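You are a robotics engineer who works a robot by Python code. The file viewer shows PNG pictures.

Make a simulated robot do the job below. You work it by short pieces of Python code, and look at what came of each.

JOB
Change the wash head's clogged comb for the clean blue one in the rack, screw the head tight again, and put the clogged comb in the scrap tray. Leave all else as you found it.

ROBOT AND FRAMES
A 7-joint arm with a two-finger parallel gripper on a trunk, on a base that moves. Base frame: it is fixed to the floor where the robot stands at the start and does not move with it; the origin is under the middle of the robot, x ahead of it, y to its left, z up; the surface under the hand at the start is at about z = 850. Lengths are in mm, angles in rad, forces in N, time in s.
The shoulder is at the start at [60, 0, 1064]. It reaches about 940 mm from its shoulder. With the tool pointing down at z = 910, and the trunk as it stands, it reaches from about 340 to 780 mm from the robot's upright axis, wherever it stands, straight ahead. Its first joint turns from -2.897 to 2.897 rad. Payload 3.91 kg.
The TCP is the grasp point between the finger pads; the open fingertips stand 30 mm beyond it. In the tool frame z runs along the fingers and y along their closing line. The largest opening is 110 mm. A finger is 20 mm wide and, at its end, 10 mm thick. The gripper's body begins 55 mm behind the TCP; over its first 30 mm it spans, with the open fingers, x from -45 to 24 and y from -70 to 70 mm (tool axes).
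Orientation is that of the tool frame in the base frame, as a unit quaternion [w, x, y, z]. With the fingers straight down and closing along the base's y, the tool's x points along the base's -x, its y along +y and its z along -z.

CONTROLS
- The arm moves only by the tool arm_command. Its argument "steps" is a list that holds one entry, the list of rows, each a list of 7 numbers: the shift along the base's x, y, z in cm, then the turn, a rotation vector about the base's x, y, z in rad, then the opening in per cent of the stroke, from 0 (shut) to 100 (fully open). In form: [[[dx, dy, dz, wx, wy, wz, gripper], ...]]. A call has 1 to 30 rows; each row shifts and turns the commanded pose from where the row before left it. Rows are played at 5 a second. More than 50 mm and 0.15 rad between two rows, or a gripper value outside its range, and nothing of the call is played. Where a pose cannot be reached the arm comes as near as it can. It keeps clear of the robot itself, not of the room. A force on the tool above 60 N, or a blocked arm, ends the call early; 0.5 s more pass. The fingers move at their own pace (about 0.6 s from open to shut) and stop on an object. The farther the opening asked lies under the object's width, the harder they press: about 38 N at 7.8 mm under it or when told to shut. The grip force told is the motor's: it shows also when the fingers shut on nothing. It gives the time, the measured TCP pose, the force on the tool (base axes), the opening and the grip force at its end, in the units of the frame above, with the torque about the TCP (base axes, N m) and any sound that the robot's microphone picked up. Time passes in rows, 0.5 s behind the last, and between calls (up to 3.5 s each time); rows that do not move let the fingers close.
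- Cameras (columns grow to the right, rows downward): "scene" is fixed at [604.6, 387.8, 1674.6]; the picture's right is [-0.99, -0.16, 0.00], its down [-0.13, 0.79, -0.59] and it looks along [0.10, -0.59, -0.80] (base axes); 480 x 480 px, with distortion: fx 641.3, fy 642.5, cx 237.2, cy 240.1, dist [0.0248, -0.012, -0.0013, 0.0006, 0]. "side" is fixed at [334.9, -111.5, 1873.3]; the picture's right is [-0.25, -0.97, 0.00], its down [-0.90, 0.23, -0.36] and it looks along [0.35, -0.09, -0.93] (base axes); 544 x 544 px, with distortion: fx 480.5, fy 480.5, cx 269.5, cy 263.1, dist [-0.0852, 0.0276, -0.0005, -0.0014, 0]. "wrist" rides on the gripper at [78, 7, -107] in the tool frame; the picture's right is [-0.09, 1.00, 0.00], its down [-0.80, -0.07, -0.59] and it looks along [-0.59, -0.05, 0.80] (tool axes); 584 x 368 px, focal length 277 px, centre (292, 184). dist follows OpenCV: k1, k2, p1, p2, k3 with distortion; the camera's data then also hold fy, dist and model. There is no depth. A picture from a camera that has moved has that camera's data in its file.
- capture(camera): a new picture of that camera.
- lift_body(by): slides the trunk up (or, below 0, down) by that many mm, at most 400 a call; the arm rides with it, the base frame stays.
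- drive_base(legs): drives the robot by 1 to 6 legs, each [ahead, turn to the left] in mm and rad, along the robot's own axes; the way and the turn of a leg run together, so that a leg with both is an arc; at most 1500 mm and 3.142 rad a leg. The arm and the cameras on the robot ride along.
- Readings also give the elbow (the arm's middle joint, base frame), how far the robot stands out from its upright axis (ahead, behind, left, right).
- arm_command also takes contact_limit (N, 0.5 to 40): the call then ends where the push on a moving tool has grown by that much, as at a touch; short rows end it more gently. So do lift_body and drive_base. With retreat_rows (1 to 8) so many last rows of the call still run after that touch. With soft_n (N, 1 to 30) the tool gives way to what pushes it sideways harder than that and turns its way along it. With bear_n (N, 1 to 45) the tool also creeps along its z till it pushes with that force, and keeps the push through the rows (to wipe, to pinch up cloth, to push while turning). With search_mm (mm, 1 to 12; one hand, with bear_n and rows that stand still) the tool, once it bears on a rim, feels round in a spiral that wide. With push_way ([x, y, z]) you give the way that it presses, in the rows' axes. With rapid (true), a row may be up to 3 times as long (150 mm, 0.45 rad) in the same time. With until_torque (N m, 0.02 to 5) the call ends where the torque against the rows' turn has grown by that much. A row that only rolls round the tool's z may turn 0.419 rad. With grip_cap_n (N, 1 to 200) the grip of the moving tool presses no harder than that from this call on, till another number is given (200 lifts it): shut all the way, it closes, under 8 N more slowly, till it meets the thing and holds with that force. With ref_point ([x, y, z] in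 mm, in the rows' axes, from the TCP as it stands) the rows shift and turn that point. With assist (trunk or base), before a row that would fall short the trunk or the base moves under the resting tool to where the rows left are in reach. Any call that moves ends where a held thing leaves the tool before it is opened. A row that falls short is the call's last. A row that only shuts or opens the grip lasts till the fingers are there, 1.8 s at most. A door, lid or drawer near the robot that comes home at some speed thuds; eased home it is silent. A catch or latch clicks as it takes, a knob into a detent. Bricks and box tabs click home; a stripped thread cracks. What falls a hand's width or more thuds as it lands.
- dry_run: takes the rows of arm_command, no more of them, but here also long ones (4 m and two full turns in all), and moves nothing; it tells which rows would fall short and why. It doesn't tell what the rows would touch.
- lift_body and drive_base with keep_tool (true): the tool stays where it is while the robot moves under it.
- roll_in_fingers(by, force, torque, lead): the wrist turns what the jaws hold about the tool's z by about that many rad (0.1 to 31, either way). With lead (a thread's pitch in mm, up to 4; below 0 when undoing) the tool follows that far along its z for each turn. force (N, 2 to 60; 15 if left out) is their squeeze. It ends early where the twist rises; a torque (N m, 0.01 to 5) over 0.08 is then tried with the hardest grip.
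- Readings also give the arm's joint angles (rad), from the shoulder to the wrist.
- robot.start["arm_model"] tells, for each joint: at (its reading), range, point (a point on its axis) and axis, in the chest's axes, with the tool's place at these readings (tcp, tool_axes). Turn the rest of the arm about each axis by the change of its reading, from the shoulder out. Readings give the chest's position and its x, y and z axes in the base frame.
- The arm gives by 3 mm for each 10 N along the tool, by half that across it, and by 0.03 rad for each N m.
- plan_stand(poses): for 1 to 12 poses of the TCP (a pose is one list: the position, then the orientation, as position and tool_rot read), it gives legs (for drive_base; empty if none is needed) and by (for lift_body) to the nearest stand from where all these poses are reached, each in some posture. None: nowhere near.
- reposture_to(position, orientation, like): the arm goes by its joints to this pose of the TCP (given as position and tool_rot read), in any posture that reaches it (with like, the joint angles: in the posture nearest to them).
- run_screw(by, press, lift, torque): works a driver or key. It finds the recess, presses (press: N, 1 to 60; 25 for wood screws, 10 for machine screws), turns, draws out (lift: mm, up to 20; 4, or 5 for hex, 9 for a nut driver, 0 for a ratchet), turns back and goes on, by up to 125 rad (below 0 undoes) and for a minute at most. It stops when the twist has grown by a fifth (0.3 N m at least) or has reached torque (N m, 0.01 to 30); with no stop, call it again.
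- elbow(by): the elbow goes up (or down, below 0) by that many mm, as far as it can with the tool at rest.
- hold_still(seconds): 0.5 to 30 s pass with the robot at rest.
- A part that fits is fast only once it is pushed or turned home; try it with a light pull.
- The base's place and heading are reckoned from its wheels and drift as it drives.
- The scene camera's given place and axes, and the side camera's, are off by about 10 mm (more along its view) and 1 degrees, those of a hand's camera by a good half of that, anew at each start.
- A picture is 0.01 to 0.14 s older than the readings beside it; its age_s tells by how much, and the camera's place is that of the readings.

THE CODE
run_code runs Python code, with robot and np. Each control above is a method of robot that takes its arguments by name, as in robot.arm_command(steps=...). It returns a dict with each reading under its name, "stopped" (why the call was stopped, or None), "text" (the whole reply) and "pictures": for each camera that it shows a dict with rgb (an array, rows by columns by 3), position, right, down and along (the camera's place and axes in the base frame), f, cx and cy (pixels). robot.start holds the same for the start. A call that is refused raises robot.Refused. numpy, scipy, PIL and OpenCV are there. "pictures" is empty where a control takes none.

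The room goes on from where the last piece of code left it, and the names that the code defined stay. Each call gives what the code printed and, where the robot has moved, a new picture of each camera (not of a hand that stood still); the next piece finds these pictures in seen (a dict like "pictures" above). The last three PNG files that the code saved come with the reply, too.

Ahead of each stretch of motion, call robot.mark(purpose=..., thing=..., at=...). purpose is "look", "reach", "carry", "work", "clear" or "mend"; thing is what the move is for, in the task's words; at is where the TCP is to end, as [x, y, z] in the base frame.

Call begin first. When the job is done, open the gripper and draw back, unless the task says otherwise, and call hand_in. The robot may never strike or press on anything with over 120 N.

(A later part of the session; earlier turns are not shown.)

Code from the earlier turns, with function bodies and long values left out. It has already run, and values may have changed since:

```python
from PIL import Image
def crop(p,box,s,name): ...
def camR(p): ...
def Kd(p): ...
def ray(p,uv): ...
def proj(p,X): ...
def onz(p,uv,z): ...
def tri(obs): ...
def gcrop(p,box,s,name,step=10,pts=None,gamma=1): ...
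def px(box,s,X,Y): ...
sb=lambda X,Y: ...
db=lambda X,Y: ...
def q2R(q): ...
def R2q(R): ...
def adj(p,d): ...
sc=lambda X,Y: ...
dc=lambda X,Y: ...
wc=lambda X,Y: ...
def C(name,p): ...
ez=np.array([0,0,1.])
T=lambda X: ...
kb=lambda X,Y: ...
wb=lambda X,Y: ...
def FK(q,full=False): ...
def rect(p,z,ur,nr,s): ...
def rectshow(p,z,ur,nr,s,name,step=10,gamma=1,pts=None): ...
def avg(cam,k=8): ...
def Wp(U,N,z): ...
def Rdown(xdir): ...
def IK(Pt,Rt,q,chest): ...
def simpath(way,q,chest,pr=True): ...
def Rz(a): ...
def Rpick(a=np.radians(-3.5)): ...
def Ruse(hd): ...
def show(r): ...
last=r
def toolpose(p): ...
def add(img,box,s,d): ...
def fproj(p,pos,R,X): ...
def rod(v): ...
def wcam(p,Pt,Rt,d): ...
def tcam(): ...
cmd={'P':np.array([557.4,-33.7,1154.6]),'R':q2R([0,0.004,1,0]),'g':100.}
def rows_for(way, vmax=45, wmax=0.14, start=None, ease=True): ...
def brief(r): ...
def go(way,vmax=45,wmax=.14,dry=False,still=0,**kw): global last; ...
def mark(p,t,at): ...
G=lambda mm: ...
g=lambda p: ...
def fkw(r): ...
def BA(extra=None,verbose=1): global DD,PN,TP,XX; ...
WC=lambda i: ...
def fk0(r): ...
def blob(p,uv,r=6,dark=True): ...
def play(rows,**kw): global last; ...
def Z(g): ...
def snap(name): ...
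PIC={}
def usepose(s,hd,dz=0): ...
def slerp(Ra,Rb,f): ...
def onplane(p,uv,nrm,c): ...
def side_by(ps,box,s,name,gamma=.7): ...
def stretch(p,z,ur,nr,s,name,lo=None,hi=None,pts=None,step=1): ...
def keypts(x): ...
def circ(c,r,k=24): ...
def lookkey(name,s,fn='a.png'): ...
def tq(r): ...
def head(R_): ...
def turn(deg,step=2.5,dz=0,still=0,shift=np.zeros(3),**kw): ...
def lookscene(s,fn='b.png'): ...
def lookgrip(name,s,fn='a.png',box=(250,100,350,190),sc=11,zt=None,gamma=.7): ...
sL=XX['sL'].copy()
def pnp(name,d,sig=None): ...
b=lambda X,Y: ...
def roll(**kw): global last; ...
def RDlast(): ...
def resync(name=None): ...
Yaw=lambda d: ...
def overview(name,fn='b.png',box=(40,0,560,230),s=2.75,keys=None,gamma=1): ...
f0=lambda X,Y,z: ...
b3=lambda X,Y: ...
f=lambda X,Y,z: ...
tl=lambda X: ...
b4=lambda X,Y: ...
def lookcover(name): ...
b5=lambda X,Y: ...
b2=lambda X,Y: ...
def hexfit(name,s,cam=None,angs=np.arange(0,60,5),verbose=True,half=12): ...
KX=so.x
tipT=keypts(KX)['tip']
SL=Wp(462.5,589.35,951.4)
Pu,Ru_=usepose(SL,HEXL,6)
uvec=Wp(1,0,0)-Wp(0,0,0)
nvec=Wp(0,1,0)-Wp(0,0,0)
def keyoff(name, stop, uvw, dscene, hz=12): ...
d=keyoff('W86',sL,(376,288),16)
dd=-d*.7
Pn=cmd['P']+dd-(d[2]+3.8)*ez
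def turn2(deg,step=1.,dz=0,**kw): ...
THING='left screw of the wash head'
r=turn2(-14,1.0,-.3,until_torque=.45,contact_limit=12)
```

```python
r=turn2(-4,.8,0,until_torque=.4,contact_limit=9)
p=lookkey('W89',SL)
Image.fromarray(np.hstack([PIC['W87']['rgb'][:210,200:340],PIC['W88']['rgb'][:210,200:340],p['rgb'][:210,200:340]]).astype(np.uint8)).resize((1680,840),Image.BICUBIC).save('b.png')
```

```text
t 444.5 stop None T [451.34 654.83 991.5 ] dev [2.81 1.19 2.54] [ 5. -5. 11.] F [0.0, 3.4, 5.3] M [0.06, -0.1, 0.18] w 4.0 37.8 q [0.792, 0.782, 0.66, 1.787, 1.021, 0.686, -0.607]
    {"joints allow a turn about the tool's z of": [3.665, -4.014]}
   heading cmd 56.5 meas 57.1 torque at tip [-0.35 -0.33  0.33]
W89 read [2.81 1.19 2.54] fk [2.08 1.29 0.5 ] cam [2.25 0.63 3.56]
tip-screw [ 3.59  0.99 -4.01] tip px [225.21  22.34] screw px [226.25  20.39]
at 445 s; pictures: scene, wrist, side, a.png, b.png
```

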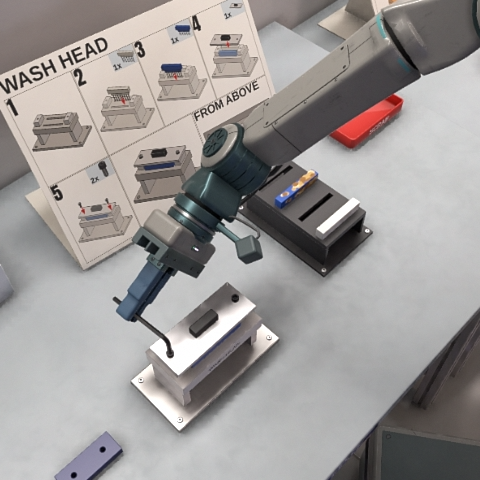

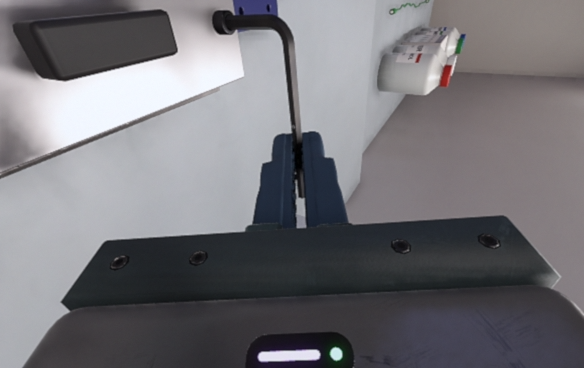

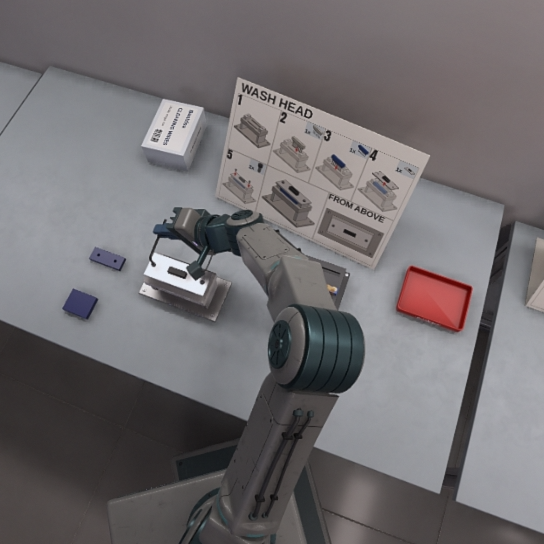

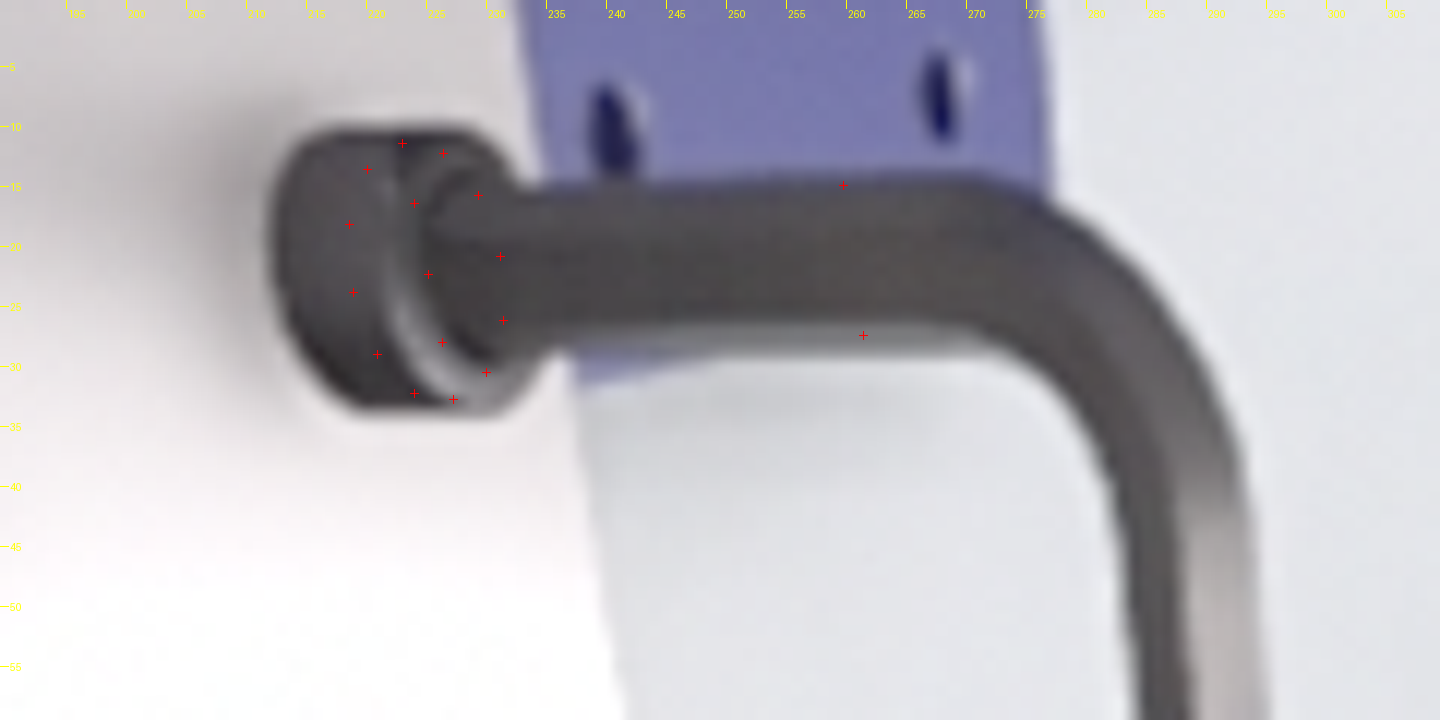

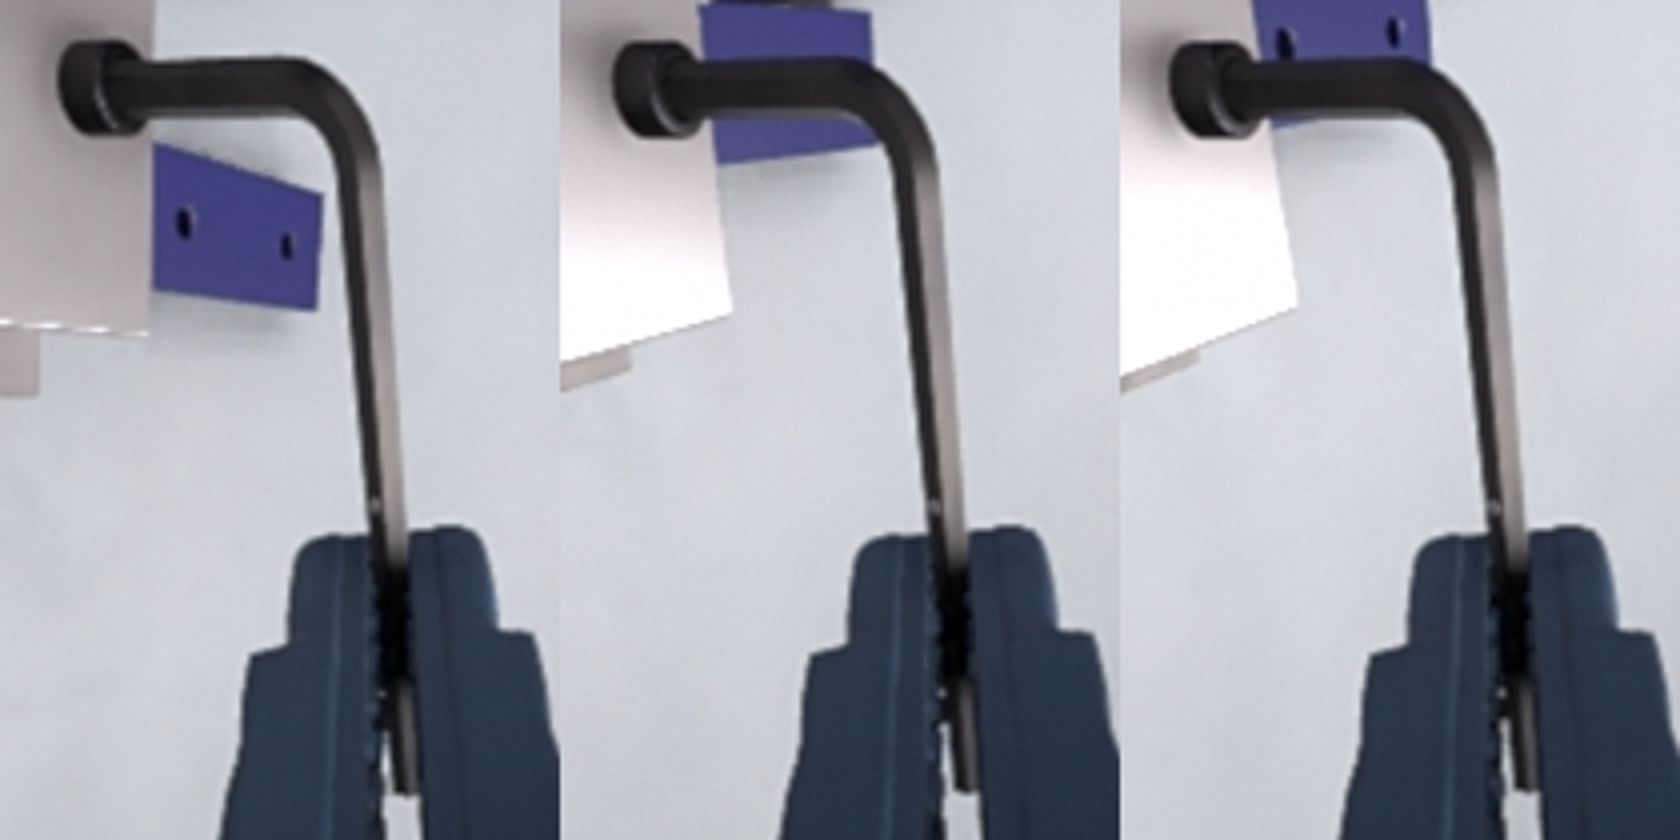

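```python
r=turn2(-4,.8,.7,until_torque=.4,contact_limit=9)
p=lookkey('W90',SL)
Image.fromarray(np.hstack([PIC['W87']['rgb'][:210,200:340],PIC['W89']['rgb'][:210,200:340],p['rgb'][:210,200:340]]).astype(np.uint8)).resize((1680,840),Image.BICUBIC).save('b.png')
```

```text
t 446.0 stop None T [446.68 652.26 992.7 ] dev [ 2.61 -0.13  3.04] [-6. -9.  9.] F [2.5, 4.7, 3.5] M [0.01, -0.21, 0.22] w 4.0 38.0 q [0.829, 0.763, 0.695, 1.847, 1.103, 0.606, -0.658]
    {"joints allow a turn about the tool's z of": [3.665, -4.189]}
   heading cmd 52.5 meas 53.0 torque at tip [-0.38 -0.24  0.54]
W90 read [ 2.61 -0.13  3.04] fk [1.34 1.27 0.15] cam [1.34 1.8  3.42]
tip-screw [ 3.14  0.66 -3.77] tip px [225.21  22.34] screw px [226.69  21.86]
at 446 s; pictures: scene, wrist, side, a.png, b.png
```

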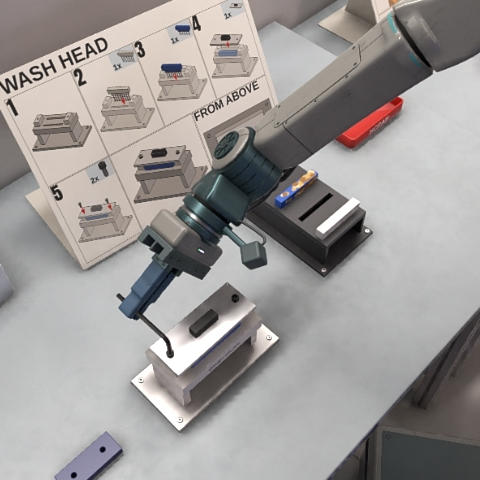

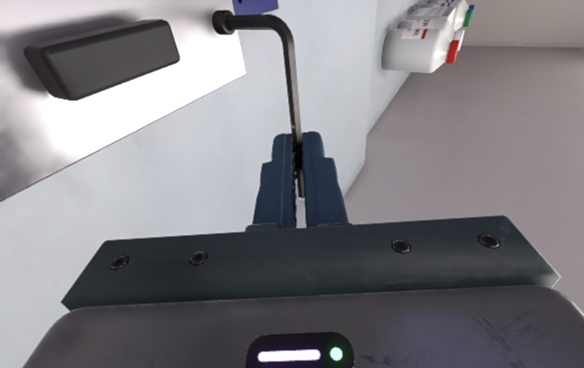

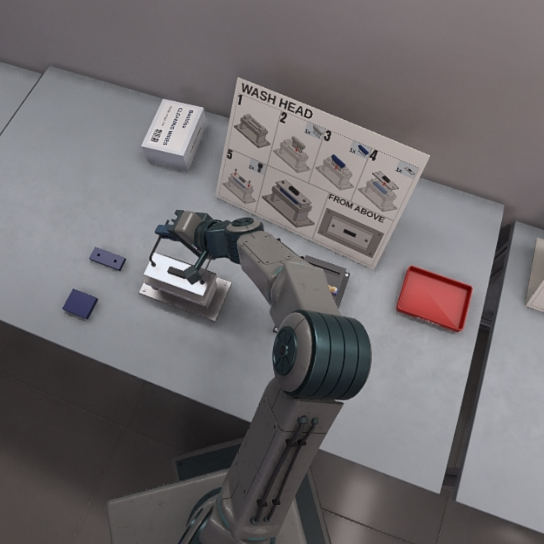

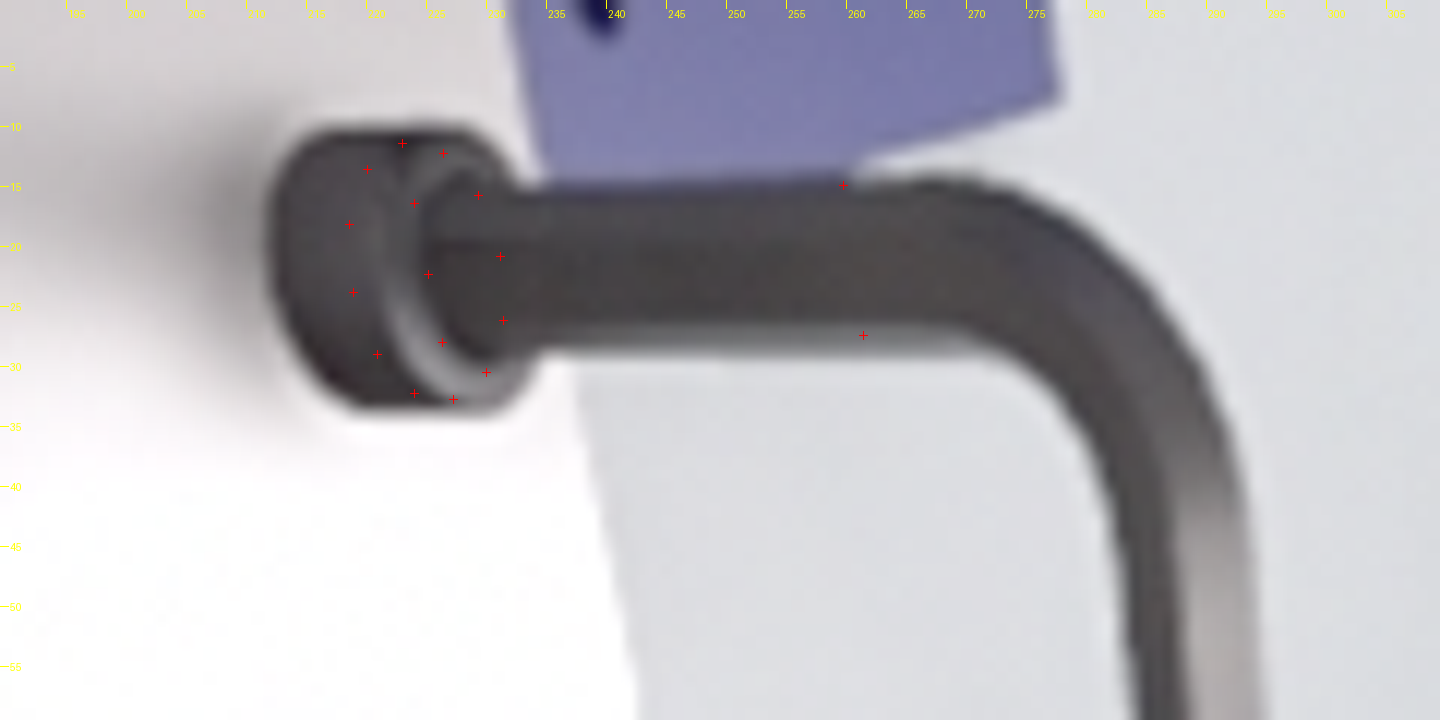

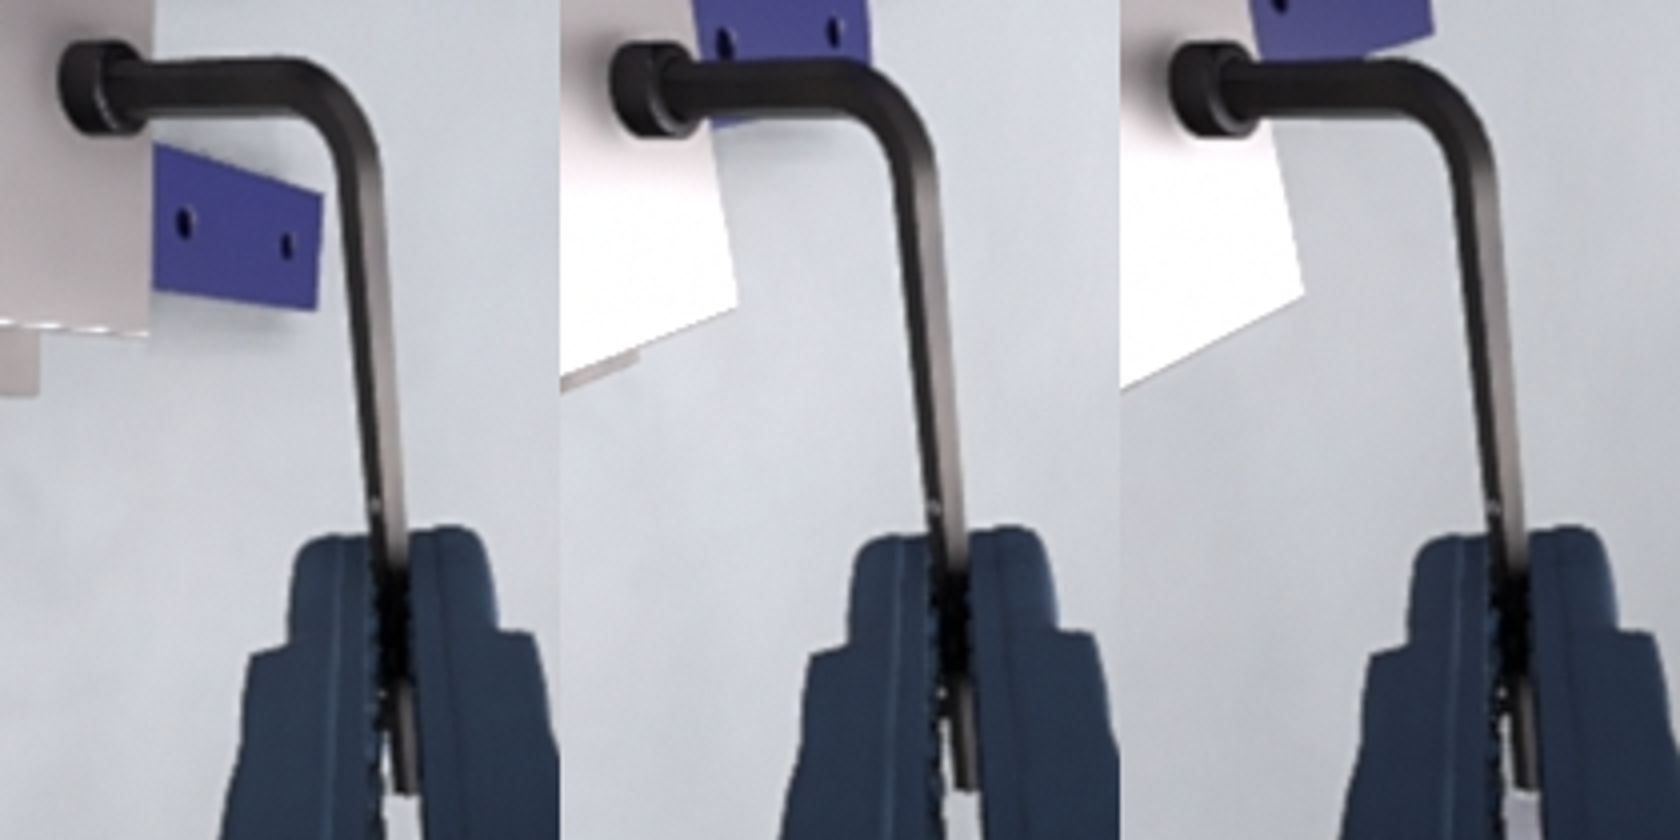

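```python
r=turn2(-6,1.0,.5,until_torque=.4,contact_limit=9)
p=lookkey('W91',SL)
Image.fromarray(np.hstack([PIC['W87']['rgb'][:210,200:340],PIC['W90']['rgb'][:210,200:340],p['rgb'][:210,200:340]]).astype(np.uint8)).resize((1680,840),Image.BICUBIC).save('b.png')
```

```text
t 447.5 stop None T [439.89 649.98 992.3 ] dev [2.31 0.04 2.14] [-8. -8. 16.] F [4.2, 4.3, 0.4] M [-0.12, -0.27, 0.22] w 4.1 38.0 q [0.901, 0.757, 0.782, 1.923, 1.216, 0.48, -0.737]
    {"joints allow a turn about the tool's z of": [3.84, -4.363]}
   heading cmd 46.5 meas 47.4 torque at tip [-0.33 -0.1   0.6 ]
W91 read [2.31 0.04 2.14] fk [1.89 1.31 0.8 ] cam [2.5  0.17 2.79]
tip-screw [ 2.8   0.66 -3.59] tip px [225.21  22.34] screw px [226.92  22.5 ]
at 448 s; pictures: scene, wrist, side, a.png, b.png
```

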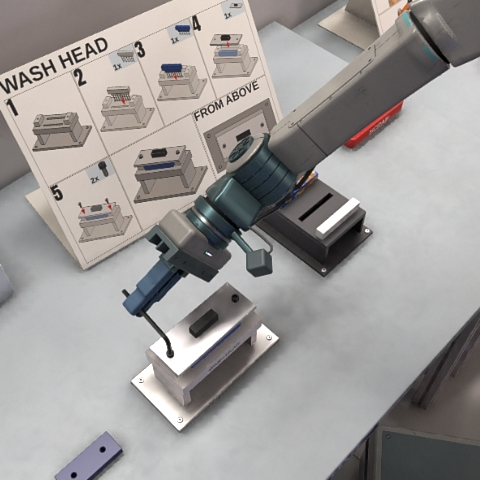

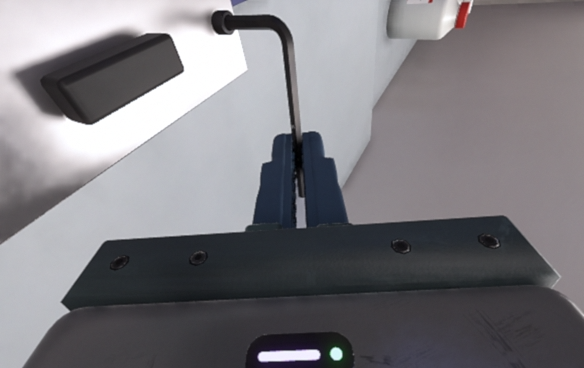

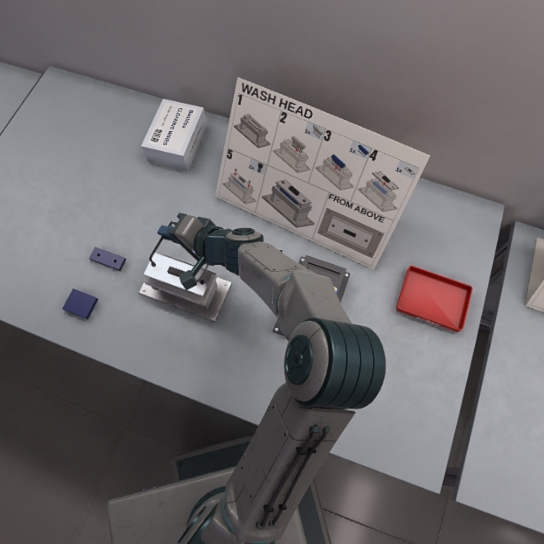

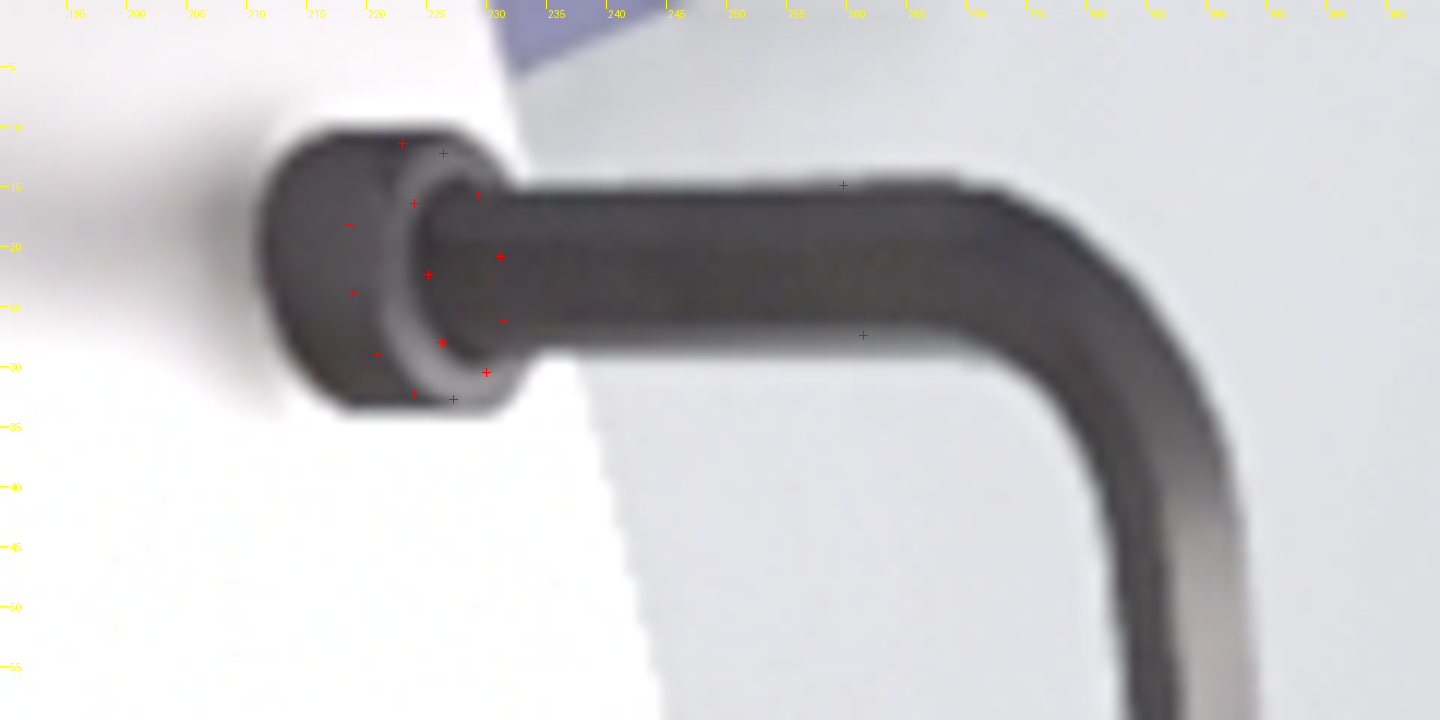

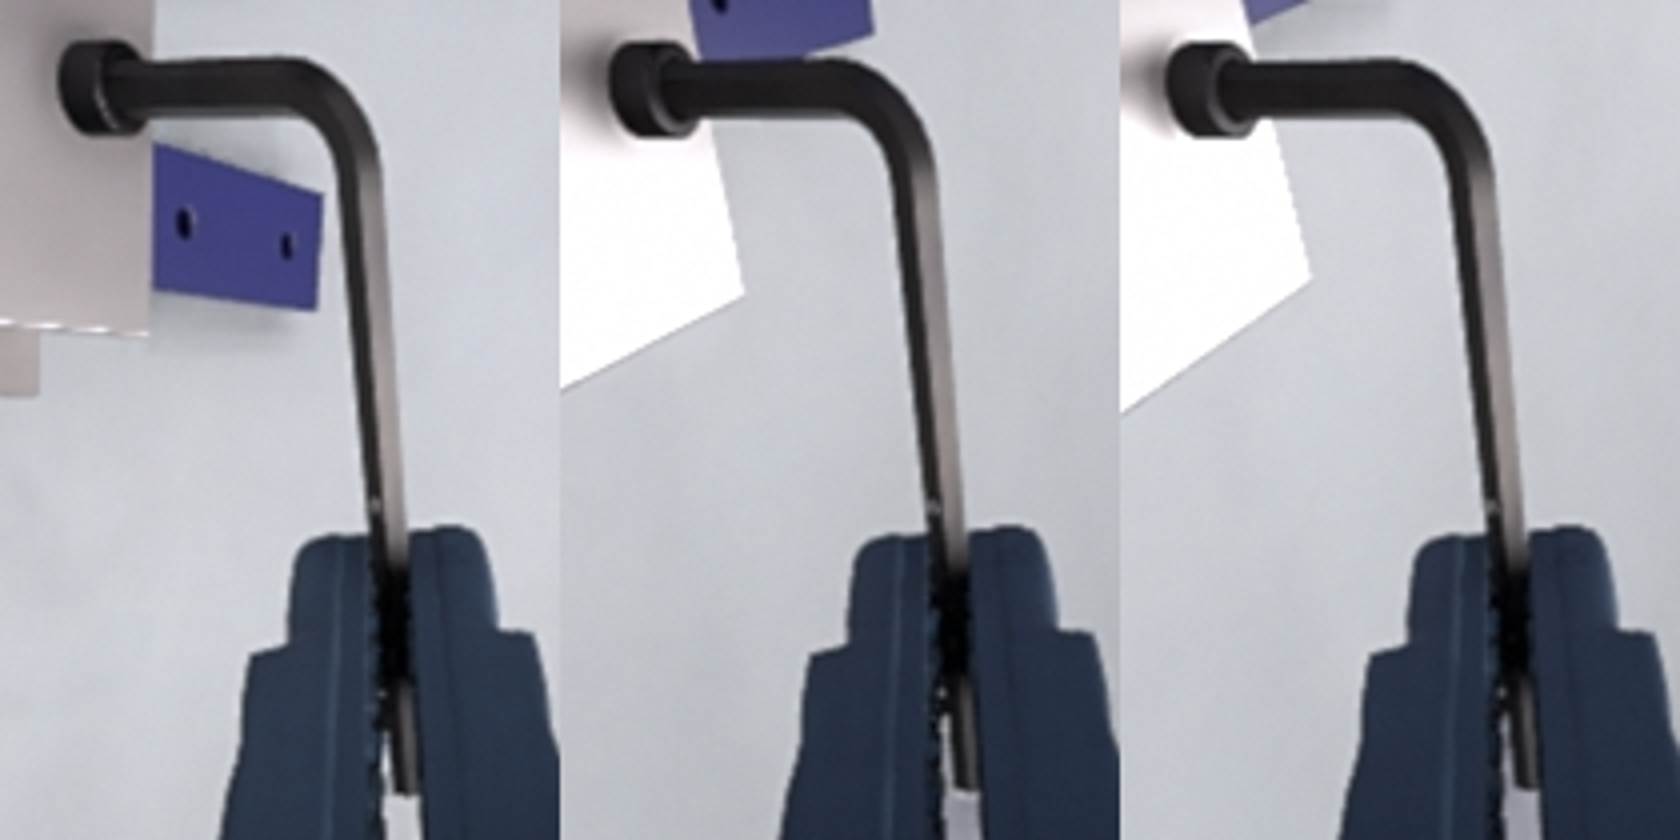

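```python
r=turn2(-8,1.15,-.5,until_torque=.35,contact_limit=6)
p=lookkey('W92',SL)
Image.fromarray(np.hstack([PIC['W87']['rgb'][:210,200:340],PIC['W91']['rgb'][:210,200:340],p['rgb'][:210,200:340]]).astype(np.uint8)).resize((1680,840),Image.BICUBIC).save('b.png')
```

```text
t 449.5 stop stopped in row 7: the force on the tool changed by as much as was asked; the commanded pose now lies on the row's line, as far along as the tool got T [433.69 648.88 991.4 ] dev [0. 0. 0.] [0. 0. 0.] F [2.1, 1.9, 1.5] M [-0.1, -0.15, 0.24] w 4.0 37.6 q [0.995, 0.78, 0.906, 2.011, 1.478, 0.328, -0.965]
    {"joints allow a turn about the tool's z of": [3.84, -4.712], 'stopped in row 7': "the force on the tool changed by as much as was asked; the commanded pose now lies on the row's line, as far along as the tool got"}
   heading cmd 40.4 meas 40.4 torque at tip [-0.27 -0.1   0.42]
W92 read [2.4  2.09 1.62] fk [2.12 0.54 0.78] cam [1.27 0.97 1.49]
tip-screw [ 4.01  1.95 -4.44] tip px [225.21  22.34] screw px [225.97  21.48]
at 449 s; pictures: scene, wrist, side, a.png, b.png
```

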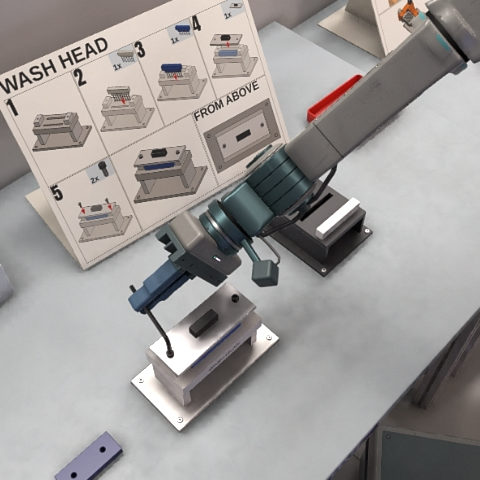

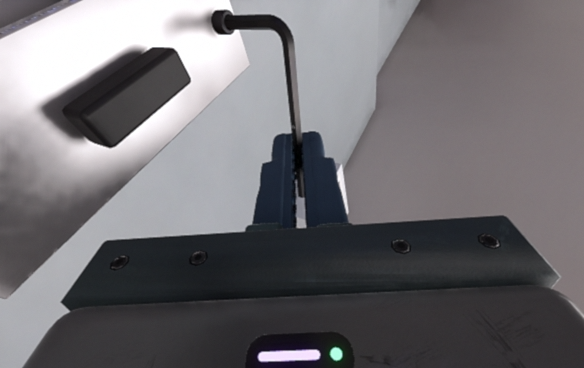

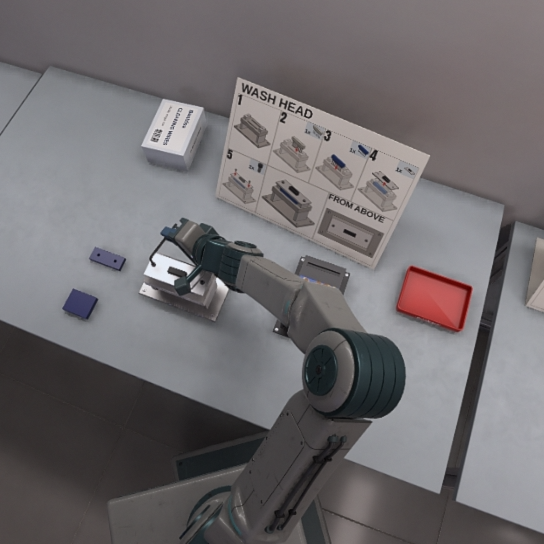

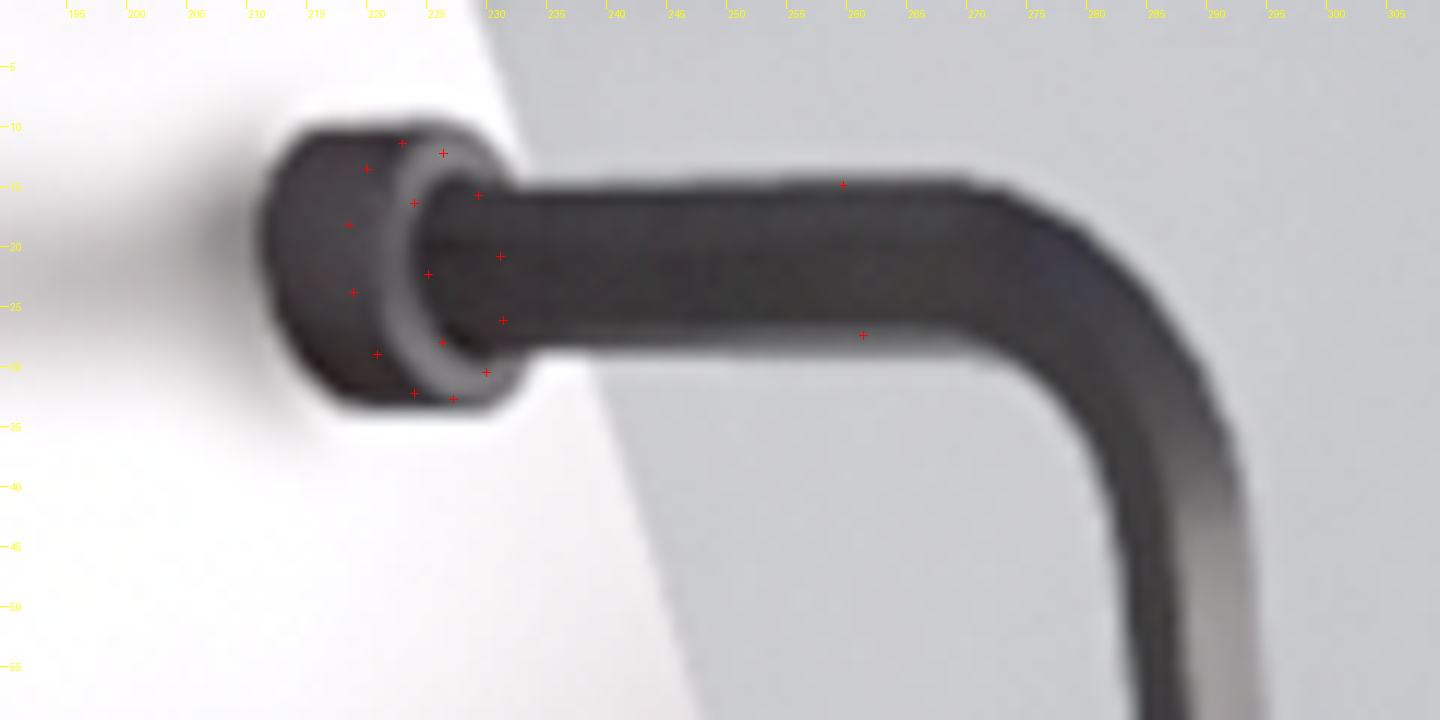

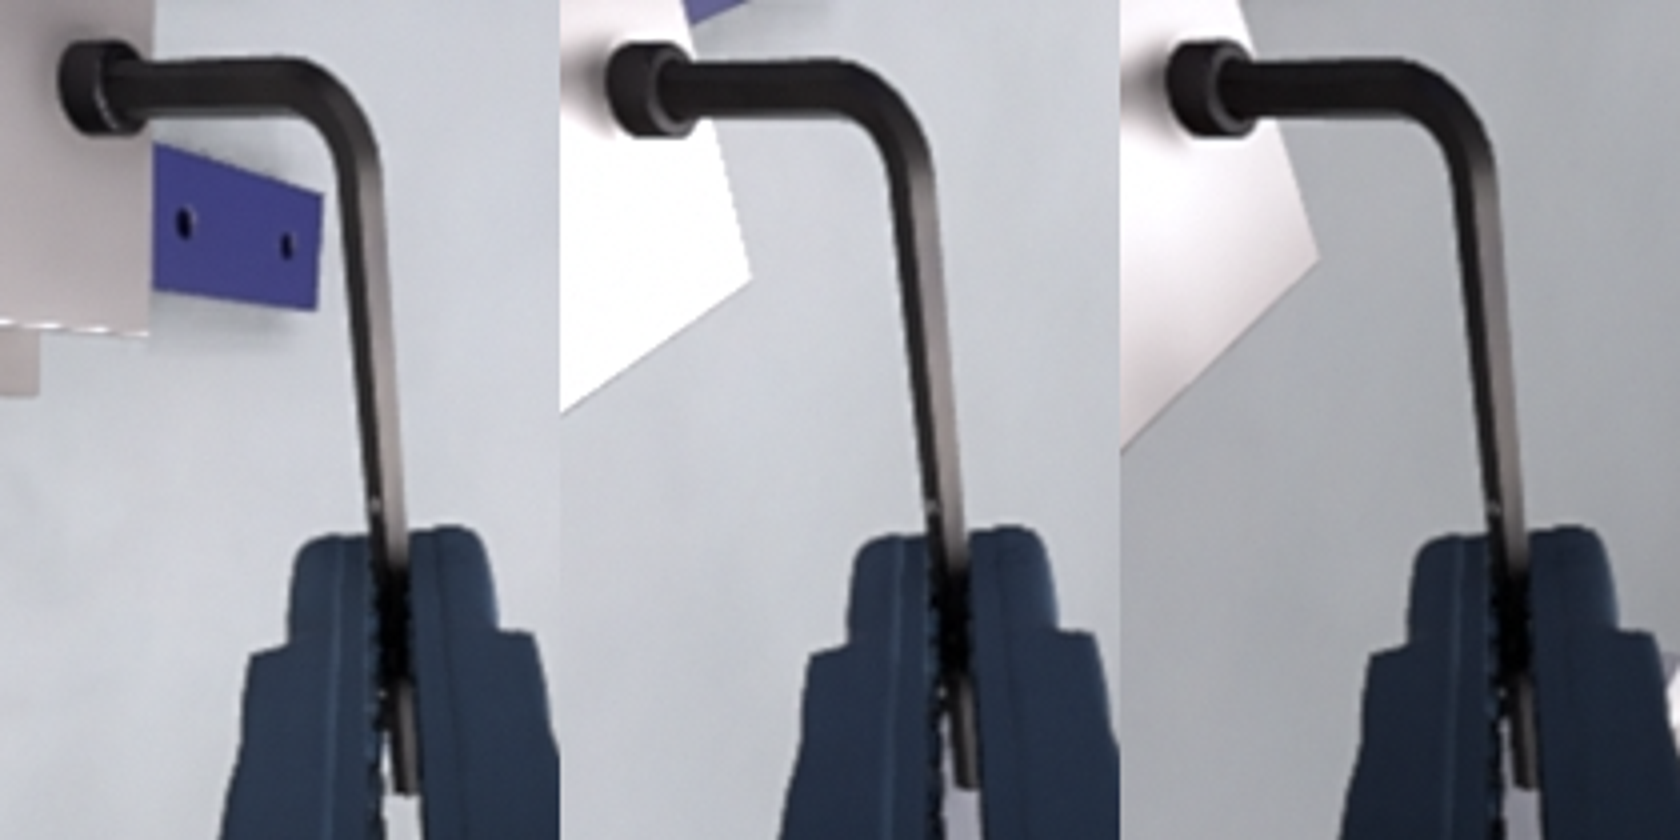

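```python
print(last['text'])
r=turn2(-3,1.0,0,still=3)
p=lookkey('W93',SL)
Image.fromarray(np.hstack([PIC['W87']['rgb'][:210,200:340],PIC['W92']['rgb'][:210,200:340],p['rgb'][:210,200:340]]).astype(np.uint8)).resize((1680,840),Image.BICUBIC).save('b.png')
```

```text
time_s: 449.5
position: [780.1, -24.0, 991.4]
tool_rot: [0.217, 0.359, 0.787, 0.453]
ft_force: [2.1, 1.9, 1.5]
wrist_torque: [-0.1, -0.15, 0.24]
gripper_width: 4.0
grasp_force: 37.6
joint angles: [0.995, 0.78, 0.906, 2.011, 1.478, 0.328, -0.965]
elbow: [387.1, -224.1, 1317.4]
joints allow a turn about the tool's z of: [3.84, -4.712]
trunk travel left (down, up): [-511.0, 99.0]
robot x, y, heading: [148.5, -1.0, -0.008]
stands out: [661.0, 250.0, 258.0, 301.0]
chest position: [148.5, -0.7, 1065.0]
chest axes: [[1.0, -0.0082, -0.0002], [0.0082, 1.0, -0.0001], [0.0002, 0.0, 1.0]]
stopped in row 7: the force on the tool changed by as much as was asked; the commanded pose now lies on the row's line, as far along as the tool got
t 450.7 stop None T [430.85 646.61 991.9 ] dev [2.52 1.62 2.12] [ -5. -10.  -3.] F [3.7, 0.5, 4.5] M [-0.18, -0.31, 0.43] w 4.1 38.4 q [1.018, 0.785, 0.941, 2.042, 1.677, 0.281, -1.133]
    {'mean force': [3.14, 1.33, 4.33], "joints allow a turn about the tool's z of": [5.411, -1.92]}
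   heading cmd 37.4 meas 37.2 torque at tip [-0.5  -0.28  0.65]
W93 read [2.52 1.62 2.12] fk [3.17 1.95 0.65] cam [2.89 1.16 1.73]
tip-screw [ 4.82  2.28 -3.86] tip px [225.21  22.34] screw px [223.64  22.2 ]
at 451 s; pictures: scene, wrist, side, a.png, b.png
```

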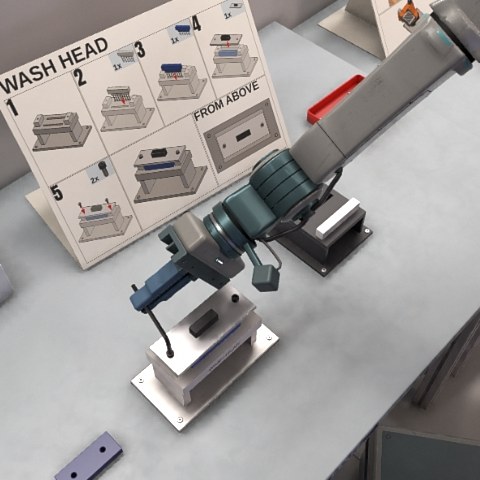

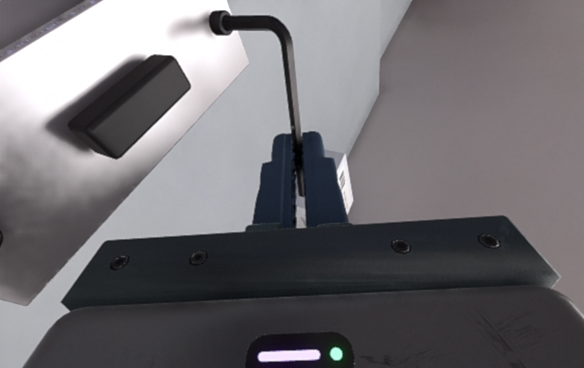

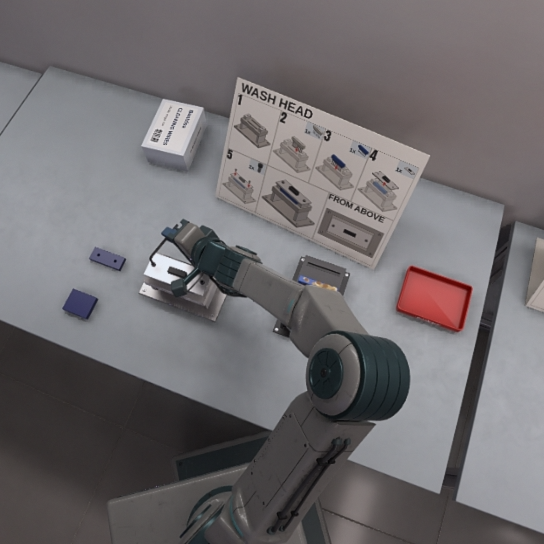

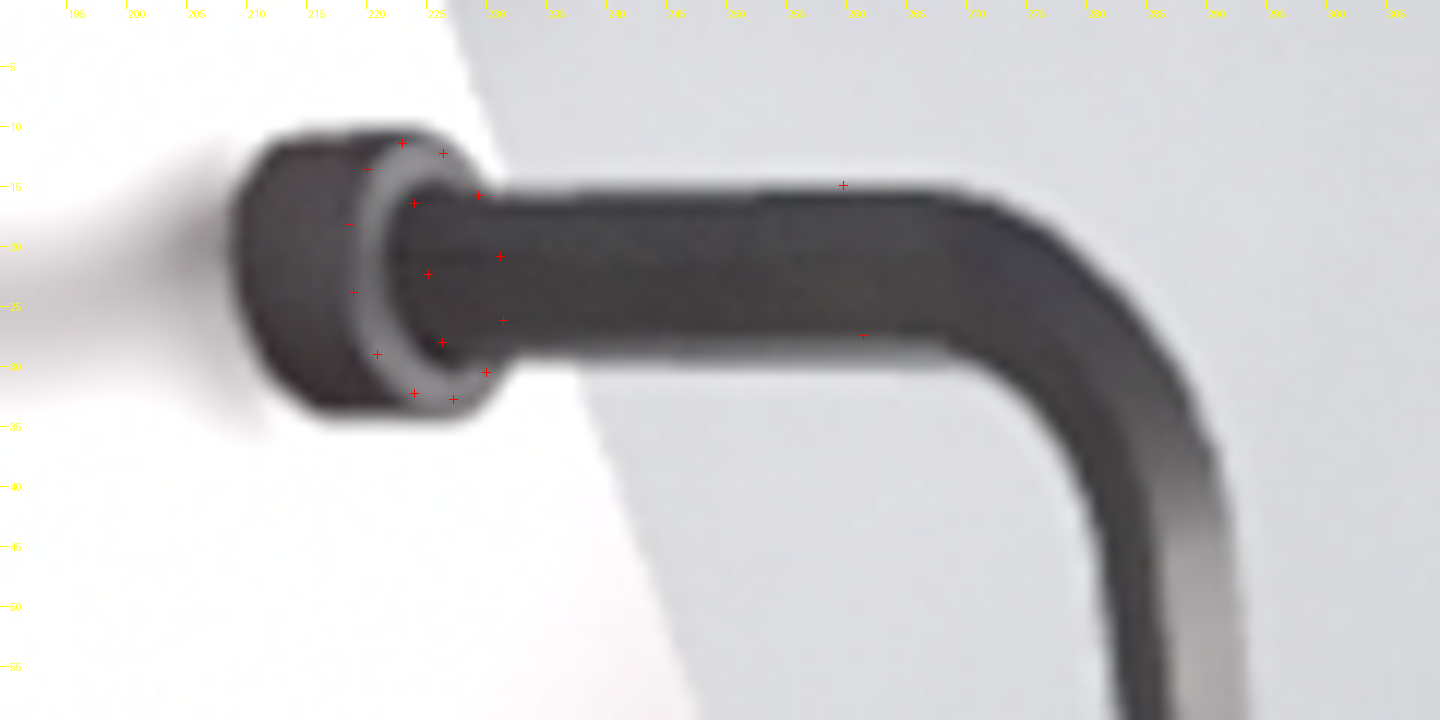

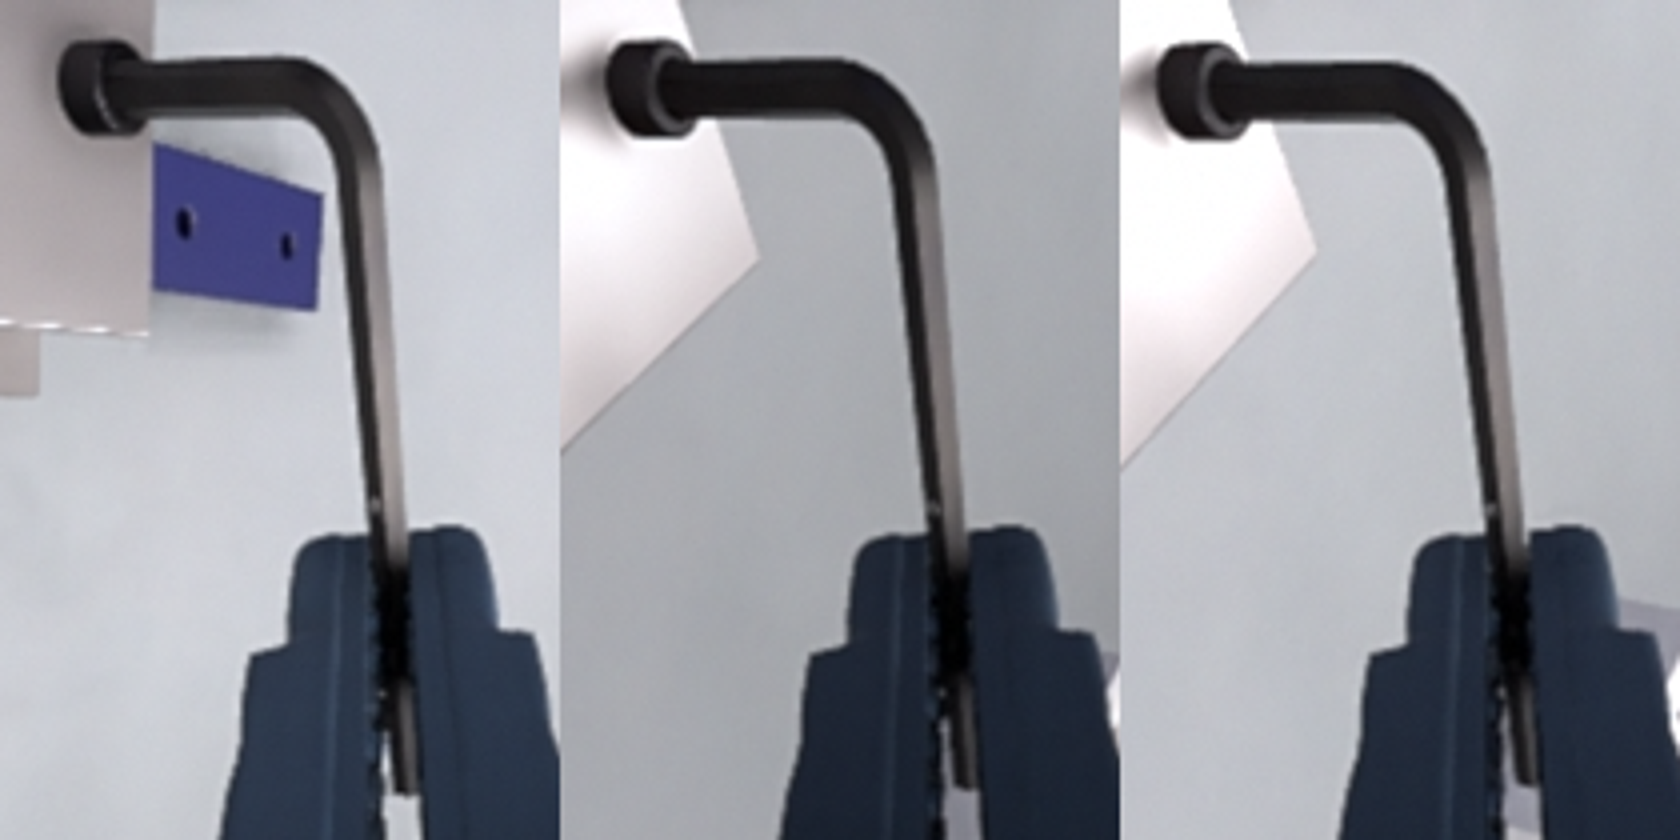

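```python
c0=dict(cmd);tipc=c0['P']+c0['R']@tipT
def about(deg,dz=0): 
    Q=Rz(np.radians(deg));return tipc+Q@(c0['P']-tipc)+dz*ez,Q@c0['R'],0
mark('clear','left screw of the wash head',about(9,11)[0])
r=go([about(3.5,.4)+(2,),about(7,1.2)+(2,),about(8,6)+(2,),about(9,11)+(3,)],contact_limit=10)
p=lookkey('W94',SL);PIC['W94']=avg('wrist',8)
kp=keypts(KX)
gcrop(PIC['W94'],(190,0,330,210),5,'b.png',10,pts=proj(tcam(),[kp[k] for k in ('v1','c1','c2','v2','spot','end')]),gamma=.7)
lookscene(SL,'c.png')
```

```text
t 453.0 stop None T [ 438.59  652.63 1002.  ] dev [1.1  2.72 1.22] [  1.   4. -19.] F [-0.4, -0.4, -1.0] M [0.0, 0.02, 0.0] w 4.0 38.3 q [0.915, 0.737, 0.803, 1.932, 1.227, 0.461, -0.698]
    {"joints allow a turn about the tool's z of": [3.665, -4.363]}
W94 read [1.1  2.72 1.22] fk [ 1.83  1.88 -0.18] cam [1.6  1.37 3.1 ]
tip-screw [4.17 2.48 7.04] tip px [225.21  22.34] screw px [206.08  19.88]
at 453 s; pictures: scene, wrist, side, a.png, b.png, c.png
```

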